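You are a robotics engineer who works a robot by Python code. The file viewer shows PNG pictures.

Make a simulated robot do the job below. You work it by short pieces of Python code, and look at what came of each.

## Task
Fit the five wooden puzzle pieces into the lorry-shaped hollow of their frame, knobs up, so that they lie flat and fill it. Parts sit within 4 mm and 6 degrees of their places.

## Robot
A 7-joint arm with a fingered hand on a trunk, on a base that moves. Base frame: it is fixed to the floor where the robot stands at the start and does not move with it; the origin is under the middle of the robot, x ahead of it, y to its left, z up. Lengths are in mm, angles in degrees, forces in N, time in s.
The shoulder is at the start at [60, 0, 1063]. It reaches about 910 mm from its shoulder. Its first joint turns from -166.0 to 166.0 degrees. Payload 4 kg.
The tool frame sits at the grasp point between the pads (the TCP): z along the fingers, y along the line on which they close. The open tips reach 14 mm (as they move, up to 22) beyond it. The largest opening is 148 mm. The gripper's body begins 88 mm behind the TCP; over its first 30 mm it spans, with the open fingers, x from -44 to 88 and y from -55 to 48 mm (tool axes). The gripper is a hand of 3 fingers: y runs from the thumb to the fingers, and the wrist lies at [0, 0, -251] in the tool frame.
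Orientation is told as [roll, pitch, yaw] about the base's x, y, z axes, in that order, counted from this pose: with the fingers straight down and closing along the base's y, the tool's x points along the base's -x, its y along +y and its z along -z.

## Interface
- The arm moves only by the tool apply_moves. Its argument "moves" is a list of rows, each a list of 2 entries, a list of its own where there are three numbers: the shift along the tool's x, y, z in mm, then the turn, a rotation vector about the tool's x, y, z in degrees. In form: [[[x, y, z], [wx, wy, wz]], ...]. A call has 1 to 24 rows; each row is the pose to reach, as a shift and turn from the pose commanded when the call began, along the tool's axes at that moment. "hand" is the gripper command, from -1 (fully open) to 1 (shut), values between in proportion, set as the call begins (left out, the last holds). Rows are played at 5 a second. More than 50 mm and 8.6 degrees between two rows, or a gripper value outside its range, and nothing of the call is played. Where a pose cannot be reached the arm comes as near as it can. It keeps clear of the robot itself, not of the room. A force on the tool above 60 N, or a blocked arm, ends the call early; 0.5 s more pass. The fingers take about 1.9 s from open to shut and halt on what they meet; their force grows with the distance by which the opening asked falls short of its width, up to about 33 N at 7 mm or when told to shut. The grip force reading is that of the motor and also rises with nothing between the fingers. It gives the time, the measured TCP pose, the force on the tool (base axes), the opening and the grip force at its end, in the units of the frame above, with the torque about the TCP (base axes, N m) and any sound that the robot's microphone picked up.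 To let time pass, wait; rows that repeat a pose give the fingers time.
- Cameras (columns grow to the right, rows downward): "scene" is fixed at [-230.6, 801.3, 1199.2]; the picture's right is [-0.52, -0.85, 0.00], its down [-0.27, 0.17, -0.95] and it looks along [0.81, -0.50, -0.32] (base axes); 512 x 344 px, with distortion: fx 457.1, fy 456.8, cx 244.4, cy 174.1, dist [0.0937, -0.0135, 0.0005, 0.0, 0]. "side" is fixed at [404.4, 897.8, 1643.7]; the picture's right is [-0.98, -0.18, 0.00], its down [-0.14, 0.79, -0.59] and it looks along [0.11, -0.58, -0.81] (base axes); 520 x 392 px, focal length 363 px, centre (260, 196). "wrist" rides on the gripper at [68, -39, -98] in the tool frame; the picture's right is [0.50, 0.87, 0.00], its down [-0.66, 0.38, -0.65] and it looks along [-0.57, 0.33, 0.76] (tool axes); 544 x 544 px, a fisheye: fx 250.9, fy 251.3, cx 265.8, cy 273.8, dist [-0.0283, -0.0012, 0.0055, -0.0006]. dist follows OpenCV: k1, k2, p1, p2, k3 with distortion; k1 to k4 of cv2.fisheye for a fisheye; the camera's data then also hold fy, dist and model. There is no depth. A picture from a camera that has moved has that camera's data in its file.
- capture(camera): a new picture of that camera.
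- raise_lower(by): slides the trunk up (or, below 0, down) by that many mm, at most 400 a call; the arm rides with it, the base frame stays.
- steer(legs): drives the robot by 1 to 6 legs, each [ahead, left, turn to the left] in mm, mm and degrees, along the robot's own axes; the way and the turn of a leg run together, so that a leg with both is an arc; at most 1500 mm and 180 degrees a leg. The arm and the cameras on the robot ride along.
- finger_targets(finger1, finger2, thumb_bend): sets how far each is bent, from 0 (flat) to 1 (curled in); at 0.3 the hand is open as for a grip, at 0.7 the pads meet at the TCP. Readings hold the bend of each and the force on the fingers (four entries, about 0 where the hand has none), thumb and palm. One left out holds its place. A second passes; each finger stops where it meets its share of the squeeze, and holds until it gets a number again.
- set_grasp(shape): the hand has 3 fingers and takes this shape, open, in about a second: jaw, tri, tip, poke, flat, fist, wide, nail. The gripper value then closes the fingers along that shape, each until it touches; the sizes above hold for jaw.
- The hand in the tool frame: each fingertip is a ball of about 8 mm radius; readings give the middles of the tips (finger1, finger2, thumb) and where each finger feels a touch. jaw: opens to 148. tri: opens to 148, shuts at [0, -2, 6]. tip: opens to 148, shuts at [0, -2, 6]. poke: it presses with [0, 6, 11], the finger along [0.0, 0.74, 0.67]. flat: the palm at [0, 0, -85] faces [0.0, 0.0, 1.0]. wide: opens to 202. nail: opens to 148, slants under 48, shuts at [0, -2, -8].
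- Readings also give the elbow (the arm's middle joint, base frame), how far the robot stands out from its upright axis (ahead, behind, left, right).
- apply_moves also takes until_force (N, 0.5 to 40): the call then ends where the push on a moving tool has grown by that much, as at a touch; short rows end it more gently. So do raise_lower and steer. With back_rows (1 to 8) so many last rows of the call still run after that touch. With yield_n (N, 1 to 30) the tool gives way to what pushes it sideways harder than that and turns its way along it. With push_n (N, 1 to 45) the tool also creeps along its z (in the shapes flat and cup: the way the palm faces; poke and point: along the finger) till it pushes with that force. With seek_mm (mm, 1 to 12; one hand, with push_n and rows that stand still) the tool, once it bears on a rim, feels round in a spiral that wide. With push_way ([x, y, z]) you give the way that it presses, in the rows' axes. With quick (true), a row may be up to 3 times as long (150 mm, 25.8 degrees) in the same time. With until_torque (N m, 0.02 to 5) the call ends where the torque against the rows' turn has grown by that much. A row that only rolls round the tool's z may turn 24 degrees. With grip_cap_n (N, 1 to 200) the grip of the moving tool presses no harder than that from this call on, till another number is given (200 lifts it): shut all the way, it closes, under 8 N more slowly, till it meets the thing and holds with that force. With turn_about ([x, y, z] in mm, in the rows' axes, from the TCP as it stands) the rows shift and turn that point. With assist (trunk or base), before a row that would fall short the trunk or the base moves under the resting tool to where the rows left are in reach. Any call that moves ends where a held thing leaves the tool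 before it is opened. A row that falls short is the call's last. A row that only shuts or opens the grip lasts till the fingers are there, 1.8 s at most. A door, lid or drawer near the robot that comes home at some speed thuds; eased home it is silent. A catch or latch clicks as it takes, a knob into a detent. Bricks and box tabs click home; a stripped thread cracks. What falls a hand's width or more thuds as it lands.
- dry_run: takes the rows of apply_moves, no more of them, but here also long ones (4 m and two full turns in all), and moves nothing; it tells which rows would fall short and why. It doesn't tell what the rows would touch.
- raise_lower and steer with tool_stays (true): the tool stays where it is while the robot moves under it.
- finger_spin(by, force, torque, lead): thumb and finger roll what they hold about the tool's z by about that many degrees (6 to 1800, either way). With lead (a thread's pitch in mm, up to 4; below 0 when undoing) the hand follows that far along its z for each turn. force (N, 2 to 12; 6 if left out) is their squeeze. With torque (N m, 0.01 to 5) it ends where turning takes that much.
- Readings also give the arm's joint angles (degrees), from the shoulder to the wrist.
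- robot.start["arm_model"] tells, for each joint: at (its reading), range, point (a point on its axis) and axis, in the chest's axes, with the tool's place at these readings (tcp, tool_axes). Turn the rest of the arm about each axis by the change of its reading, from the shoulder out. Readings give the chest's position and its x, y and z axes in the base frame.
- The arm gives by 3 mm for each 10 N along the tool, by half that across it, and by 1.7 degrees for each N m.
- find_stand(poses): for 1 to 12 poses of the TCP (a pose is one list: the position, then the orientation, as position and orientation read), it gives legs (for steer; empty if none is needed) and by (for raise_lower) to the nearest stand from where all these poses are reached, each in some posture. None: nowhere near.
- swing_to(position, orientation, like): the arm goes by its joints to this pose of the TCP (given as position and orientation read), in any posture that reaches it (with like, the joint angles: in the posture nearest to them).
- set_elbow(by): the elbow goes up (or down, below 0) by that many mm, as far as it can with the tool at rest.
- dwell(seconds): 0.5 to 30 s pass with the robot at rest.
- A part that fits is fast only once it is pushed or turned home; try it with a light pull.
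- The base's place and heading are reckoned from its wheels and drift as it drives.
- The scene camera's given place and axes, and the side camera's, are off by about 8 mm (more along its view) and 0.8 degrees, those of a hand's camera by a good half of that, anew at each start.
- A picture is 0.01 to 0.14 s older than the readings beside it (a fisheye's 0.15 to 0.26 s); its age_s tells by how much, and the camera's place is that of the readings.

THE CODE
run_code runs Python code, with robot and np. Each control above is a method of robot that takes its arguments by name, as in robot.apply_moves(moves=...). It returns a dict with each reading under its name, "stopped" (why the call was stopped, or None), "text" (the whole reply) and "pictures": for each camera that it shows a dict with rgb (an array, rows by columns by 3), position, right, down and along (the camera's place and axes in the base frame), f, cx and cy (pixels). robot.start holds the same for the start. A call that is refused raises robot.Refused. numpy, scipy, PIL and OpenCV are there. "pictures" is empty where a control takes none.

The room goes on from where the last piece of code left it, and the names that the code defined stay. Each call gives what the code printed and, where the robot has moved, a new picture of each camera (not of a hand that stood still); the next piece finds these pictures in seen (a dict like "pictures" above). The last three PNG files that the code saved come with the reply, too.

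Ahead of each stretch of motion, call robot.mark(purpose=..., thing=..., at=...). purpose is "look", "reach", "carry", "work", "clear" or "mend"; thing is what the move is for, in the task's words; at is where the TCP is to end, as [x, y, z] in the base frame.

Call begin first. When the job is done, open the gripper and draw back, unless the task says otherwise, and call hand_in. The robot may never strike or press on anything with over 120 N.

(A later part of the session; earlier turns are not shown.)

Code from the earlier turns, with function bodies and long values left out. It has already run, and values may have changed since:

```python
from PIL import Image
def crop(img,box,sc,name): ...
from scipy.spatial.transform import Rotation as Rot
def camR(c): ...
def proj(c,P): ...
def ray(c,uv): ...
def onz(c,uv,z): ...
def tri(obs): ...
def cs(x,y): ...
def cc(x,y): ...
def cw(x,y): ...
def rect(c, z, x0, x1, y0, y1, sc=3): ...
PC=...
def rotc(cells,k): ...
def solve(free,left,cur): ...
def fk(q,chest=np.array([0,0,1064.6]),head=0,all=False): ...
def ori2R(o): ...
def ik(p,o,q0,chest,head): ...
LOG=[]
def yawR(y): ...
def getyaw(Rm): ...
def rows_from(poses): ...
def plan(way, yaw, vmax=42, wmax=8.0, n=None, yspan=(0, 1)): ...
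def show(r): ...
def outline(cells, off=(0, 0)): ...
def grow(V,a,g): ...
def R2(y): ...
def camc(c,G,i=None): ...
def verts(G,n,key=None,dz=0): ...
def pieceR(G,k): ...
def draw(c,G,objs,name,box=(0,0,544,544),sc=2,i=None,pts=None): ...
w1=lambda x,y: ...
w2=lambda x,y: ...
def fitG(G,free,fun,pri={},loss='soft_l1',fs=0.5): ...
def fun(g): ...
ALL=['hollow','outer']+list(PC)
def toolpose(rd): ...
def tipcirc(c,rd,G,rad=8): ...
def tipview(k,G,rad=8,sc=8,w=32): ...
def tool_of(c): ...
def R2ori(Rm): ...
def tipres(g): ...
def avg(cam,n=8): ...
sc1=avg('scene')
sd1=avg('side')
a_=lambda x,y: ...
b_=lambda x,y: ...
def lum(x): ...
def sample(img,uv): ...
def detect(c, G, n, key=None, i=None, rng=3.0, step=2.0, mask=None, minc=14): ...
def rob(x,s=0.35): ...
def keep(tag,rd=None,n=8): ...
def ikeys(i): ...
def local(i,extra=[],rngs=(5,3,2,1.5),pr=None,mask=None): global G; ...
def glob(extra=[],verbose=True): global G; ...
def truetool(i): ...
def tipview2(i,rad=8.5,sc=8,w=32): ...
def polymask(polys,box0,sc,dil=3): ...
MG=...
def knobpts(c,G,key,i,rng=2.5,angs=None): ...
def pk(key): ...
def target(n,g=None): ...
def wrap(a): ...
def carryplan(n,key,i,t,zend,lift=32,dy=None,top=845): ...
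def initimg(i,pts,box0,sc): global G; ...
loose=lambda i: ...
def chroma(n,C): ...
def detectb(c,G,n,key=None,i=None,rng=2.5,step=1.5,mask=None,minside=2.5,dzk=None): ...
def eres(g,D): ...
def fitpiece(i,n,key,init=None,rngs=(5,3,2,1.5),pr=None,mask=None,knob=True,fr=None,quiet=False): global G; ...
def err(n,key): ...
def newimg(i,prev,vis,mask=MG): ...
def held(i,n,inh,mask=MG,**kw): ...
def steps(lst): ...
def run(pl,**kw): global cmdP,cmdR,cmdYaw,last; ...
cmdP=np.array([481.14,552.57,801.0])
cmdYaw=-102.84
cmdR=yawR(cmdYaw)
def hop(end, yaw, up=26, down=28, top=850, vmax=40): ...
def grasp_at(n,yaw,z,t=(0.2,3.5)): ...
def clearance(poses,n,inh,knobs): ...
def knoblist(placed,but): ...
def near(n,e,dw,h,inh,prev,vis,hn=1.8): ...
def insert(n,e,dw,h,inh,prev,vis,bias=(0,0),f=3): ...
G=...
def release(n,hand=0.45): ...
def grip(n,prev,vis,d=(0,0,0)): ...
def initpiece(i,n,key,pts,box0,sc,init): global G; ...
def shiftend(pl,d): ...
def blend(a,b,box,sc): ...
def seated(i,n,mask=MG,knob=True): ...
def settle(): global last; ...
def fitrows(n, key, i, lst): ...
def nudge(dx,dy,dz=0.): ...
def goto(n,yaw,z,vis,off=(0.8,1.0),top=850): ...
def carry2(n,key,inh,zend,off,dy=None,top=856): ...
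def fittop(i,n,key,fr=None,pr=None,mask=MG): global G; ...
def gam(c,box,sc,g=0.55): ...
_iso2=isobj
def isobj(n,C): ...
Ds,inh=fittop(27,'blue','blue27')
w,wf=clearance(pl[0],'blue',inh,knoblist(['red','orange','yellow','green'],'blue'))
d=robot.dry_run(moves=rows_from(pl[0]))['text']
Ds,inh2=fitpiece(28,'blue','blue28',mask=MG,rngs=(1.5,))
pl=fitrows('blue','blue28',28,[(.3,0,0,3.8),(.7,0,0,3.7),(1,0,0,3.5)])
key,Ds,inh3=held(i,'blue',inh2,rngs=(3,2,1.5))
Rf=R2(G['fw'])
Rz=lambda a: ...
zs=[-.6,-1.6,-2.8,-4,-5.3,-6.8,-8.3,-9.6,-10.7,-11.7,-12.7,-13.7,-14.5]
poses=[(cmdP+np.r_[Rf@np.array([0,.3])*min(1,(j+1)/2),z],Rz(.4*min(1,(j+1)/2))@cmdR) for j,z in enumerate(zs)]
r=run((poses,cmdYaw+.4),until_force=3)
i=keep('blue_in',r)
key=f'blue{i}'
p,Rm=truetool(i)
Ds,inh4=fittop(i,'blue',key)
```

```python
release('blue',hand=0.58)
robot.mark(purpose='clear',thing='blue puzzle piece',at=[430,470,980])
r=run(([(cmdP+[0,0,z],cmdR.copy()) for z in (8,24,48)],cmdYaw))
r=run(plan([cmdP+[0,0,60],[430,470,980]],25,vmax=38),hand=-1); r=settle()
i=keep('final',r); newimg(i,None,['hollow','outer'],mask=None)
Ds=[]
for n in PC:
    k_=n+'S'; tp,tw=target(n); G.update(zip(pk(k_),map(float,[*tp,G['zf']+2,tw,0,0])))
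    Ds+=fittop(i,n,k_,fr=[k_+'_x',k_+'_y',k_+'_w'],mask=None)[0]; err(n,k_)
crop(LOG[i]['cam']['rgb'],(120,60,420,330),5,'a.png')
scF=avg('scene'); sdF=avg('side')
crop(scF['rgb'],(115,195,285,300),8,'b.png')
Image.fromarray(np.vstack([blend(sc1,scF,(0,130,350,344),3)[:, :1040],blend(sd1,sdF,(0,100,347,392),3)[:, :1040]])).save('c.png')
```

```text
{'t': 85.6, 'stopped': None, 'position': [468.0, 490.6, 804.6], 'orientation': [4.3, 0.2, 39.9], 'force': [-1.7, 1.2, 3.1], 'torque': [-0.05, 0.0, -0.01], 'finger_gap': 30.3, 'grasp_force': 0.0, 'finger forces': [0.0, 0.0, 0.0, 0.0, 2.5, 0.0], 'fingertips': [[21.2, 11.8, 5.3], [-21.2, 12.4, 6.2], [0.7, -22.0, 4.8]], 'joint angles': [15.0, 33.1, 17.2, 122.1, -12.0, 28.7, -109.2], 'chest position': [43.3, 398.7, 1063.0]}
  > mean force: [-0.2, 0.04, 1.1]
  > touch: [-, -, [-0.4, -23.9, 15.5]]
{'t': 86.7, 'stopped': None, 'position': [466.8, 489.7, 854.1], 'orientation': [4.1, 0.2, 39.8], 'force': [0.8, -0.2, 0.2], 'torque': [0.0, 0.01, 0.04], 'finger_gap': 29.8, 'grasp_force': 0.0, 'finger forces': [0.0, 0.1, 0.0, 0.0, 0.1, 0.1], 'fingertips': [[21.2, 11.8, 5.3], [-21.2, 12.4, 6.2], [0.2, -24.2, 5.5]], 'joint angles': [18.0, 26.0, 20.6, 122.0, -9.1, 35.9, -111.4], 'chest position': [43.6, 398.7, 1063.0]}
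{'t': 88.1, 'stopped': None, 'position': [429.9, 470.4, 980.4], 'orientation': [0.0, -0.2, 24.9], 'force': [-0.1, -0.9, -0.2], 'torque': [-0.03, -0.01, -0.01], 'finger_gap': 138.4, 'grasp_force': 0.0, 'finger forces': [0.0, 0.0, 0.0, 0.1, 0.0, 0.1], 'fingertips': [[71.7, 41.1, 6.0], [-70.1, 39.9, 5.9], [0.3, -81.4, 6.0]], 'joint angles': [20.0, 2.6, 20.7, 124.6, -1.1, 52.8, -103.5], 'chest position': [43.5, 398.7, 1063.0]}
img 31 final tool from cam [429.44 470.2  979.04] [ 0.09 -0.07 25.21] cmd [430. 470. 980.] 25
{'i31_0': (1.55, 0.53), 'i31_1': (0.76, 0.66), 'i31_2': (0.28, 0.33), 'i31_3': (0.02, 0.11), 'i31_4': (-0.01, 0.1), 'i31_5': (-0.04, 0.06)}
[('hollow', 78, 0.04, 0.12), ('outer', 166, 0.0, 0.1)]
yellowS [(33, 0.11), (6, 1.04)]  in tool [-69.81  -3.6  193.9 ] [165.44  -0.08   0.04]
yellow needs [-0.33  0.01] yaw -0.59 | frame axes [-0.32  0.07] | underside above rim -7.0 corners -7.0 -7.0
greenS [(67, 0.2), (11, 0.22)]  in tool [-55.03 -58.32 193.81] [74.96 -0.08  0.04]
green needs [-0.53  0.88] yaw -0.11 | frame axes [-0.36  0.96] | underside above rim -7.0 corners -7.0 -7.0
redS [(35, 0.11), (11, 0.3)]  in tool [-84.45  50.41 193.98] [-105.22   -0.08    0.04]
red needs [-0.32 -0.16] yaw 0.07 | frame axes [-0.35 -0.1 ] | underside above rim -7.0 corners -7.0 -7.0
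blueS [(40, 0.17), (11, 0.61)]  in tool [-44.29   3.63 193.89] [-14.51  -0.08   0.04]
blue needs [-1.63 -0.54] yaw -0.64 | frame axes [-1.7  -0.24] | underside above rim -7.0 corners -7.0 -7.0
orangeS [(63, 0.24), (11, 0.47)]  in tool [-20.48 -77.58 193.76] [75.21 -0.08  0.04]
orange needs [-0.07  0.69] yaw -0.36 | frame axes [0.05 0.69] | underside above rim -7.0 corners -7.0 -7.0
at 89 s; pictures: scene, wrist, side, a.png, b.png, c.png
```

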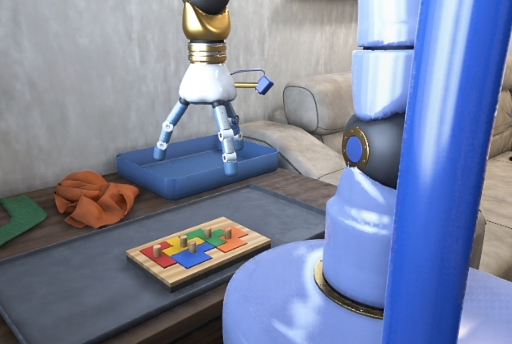

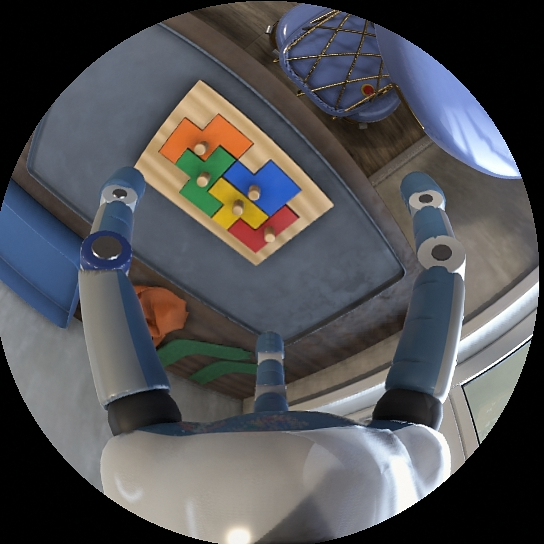

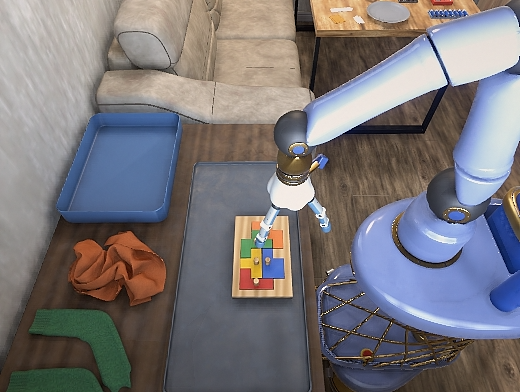

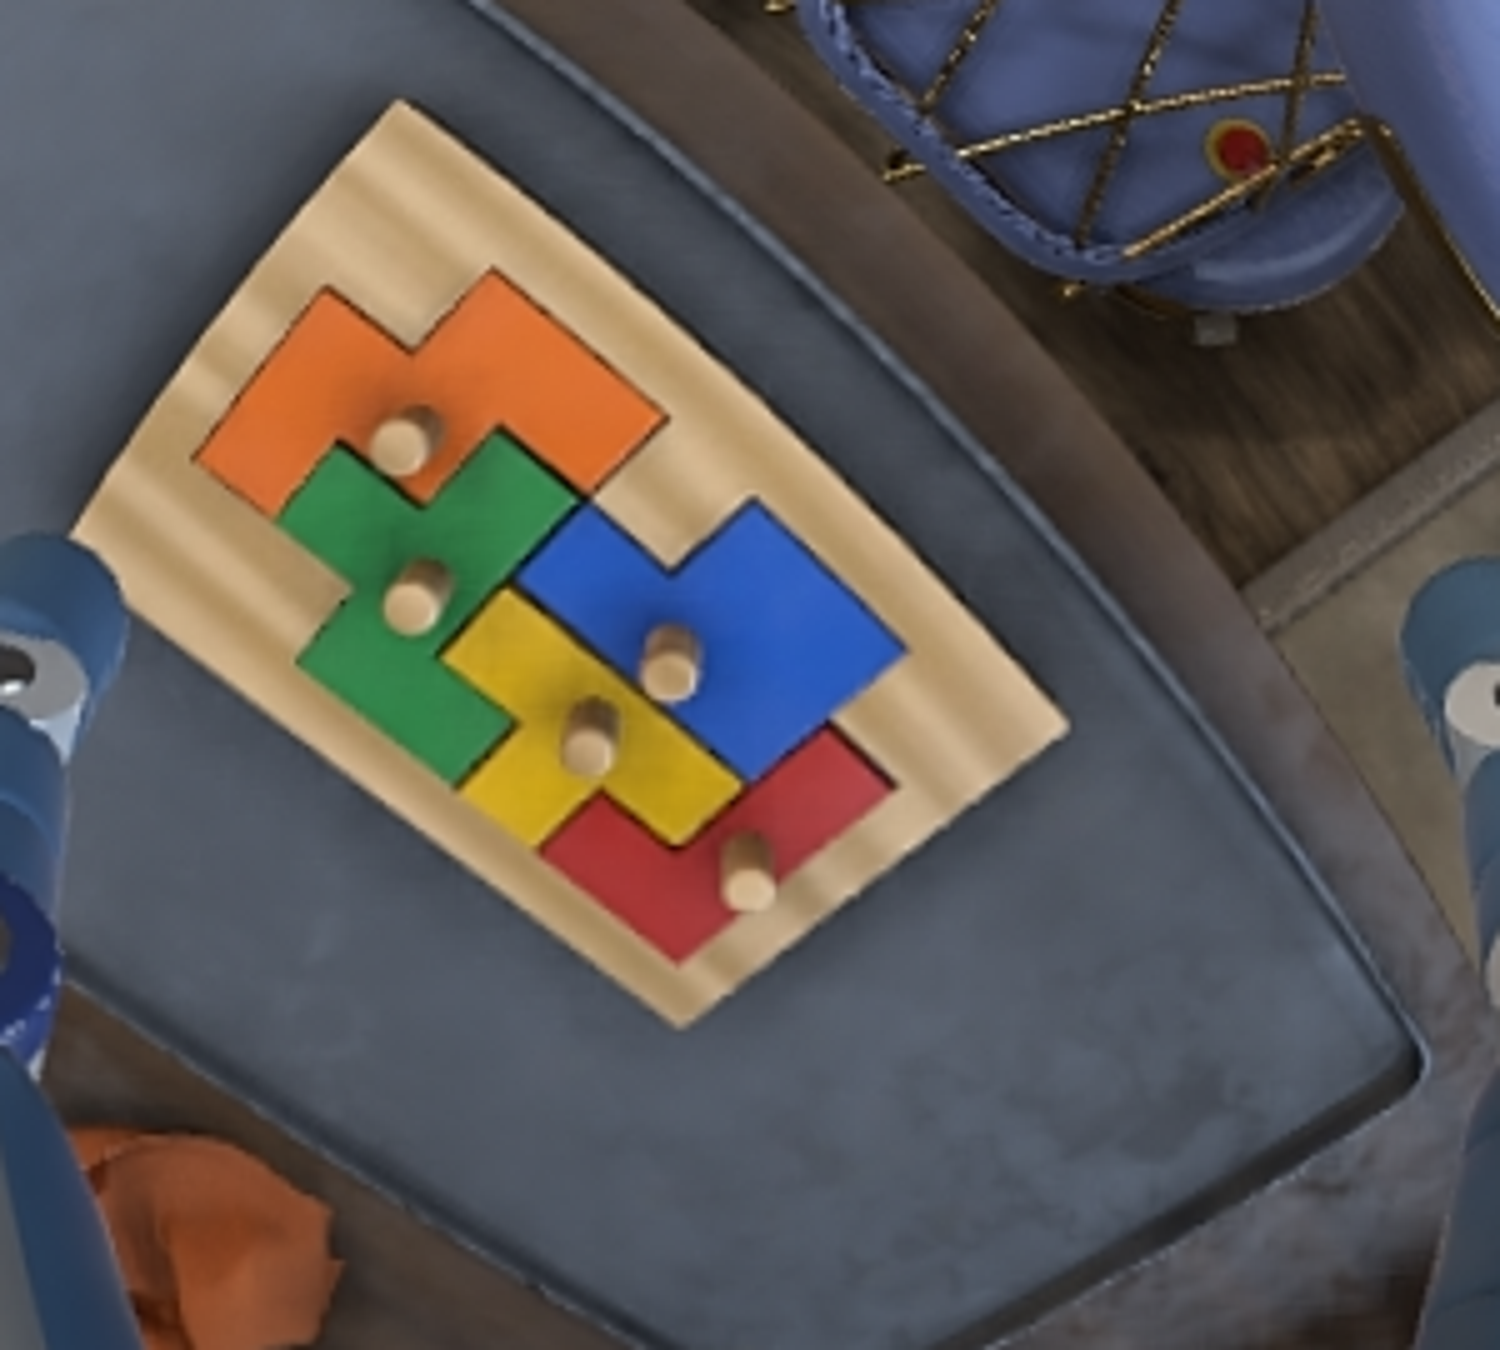

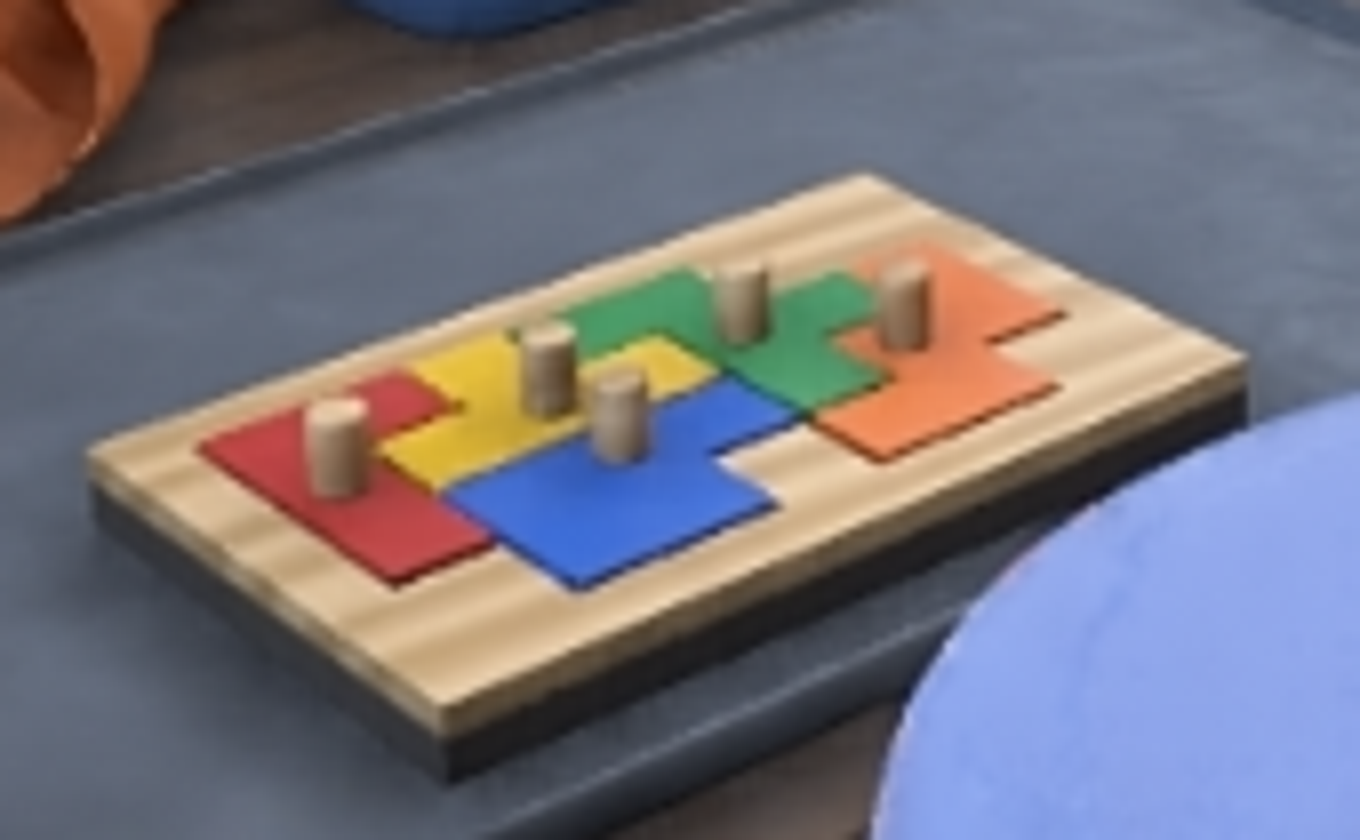

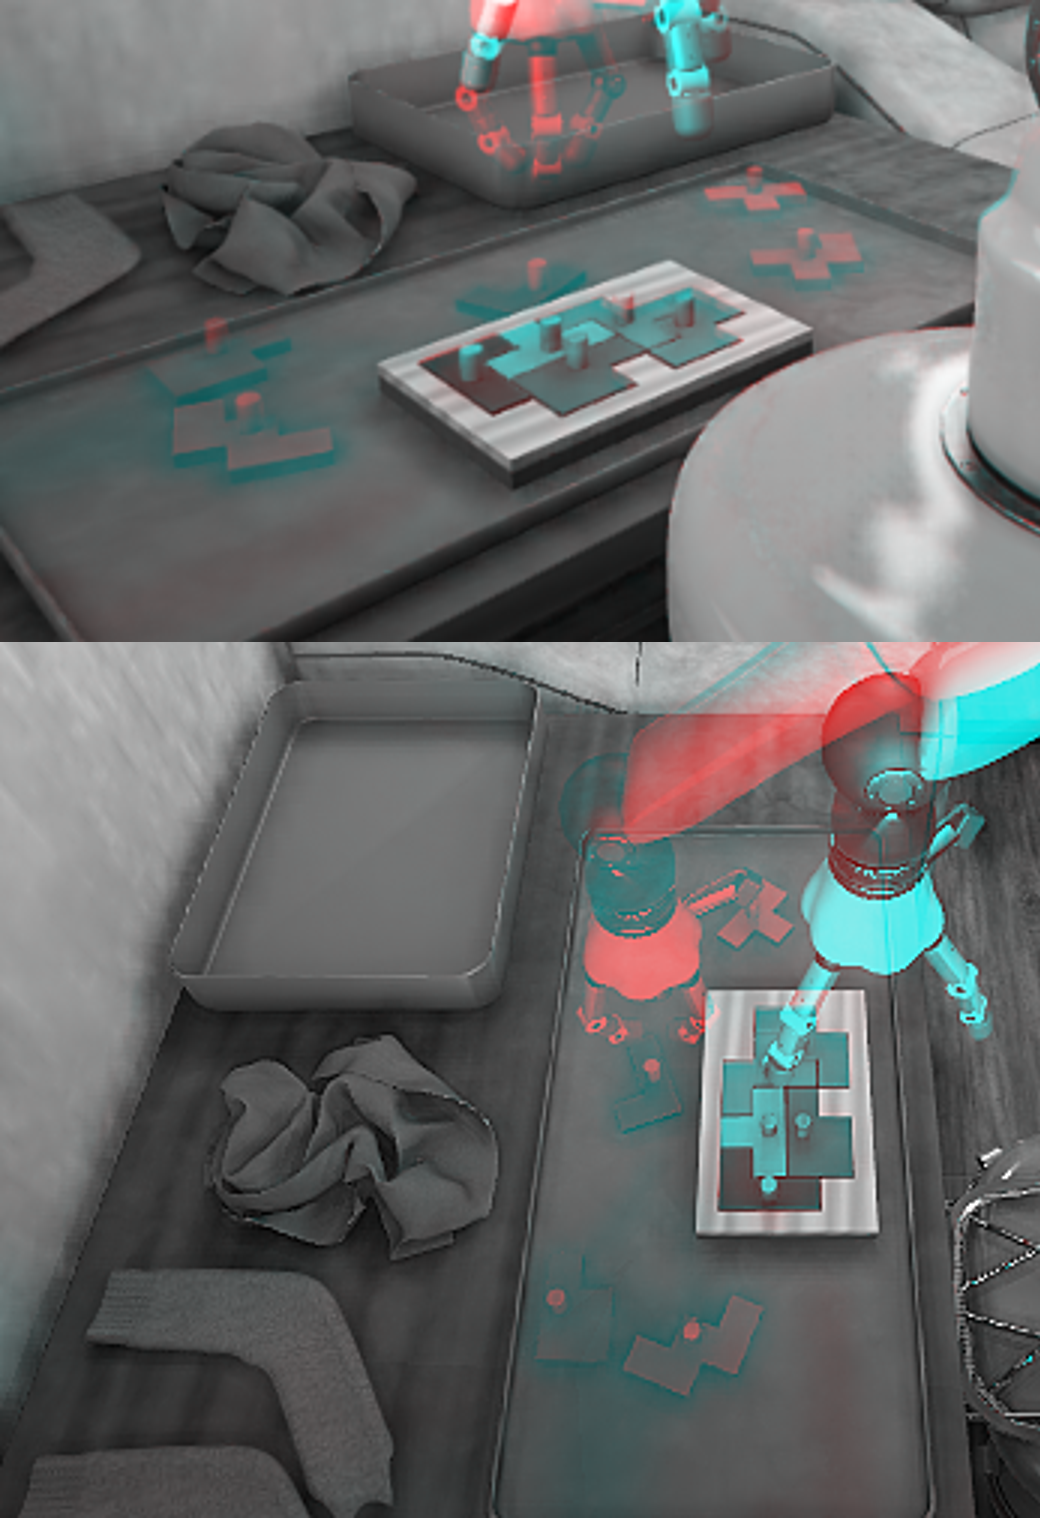

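Request:
hand_in()

```text
Handed in.
```

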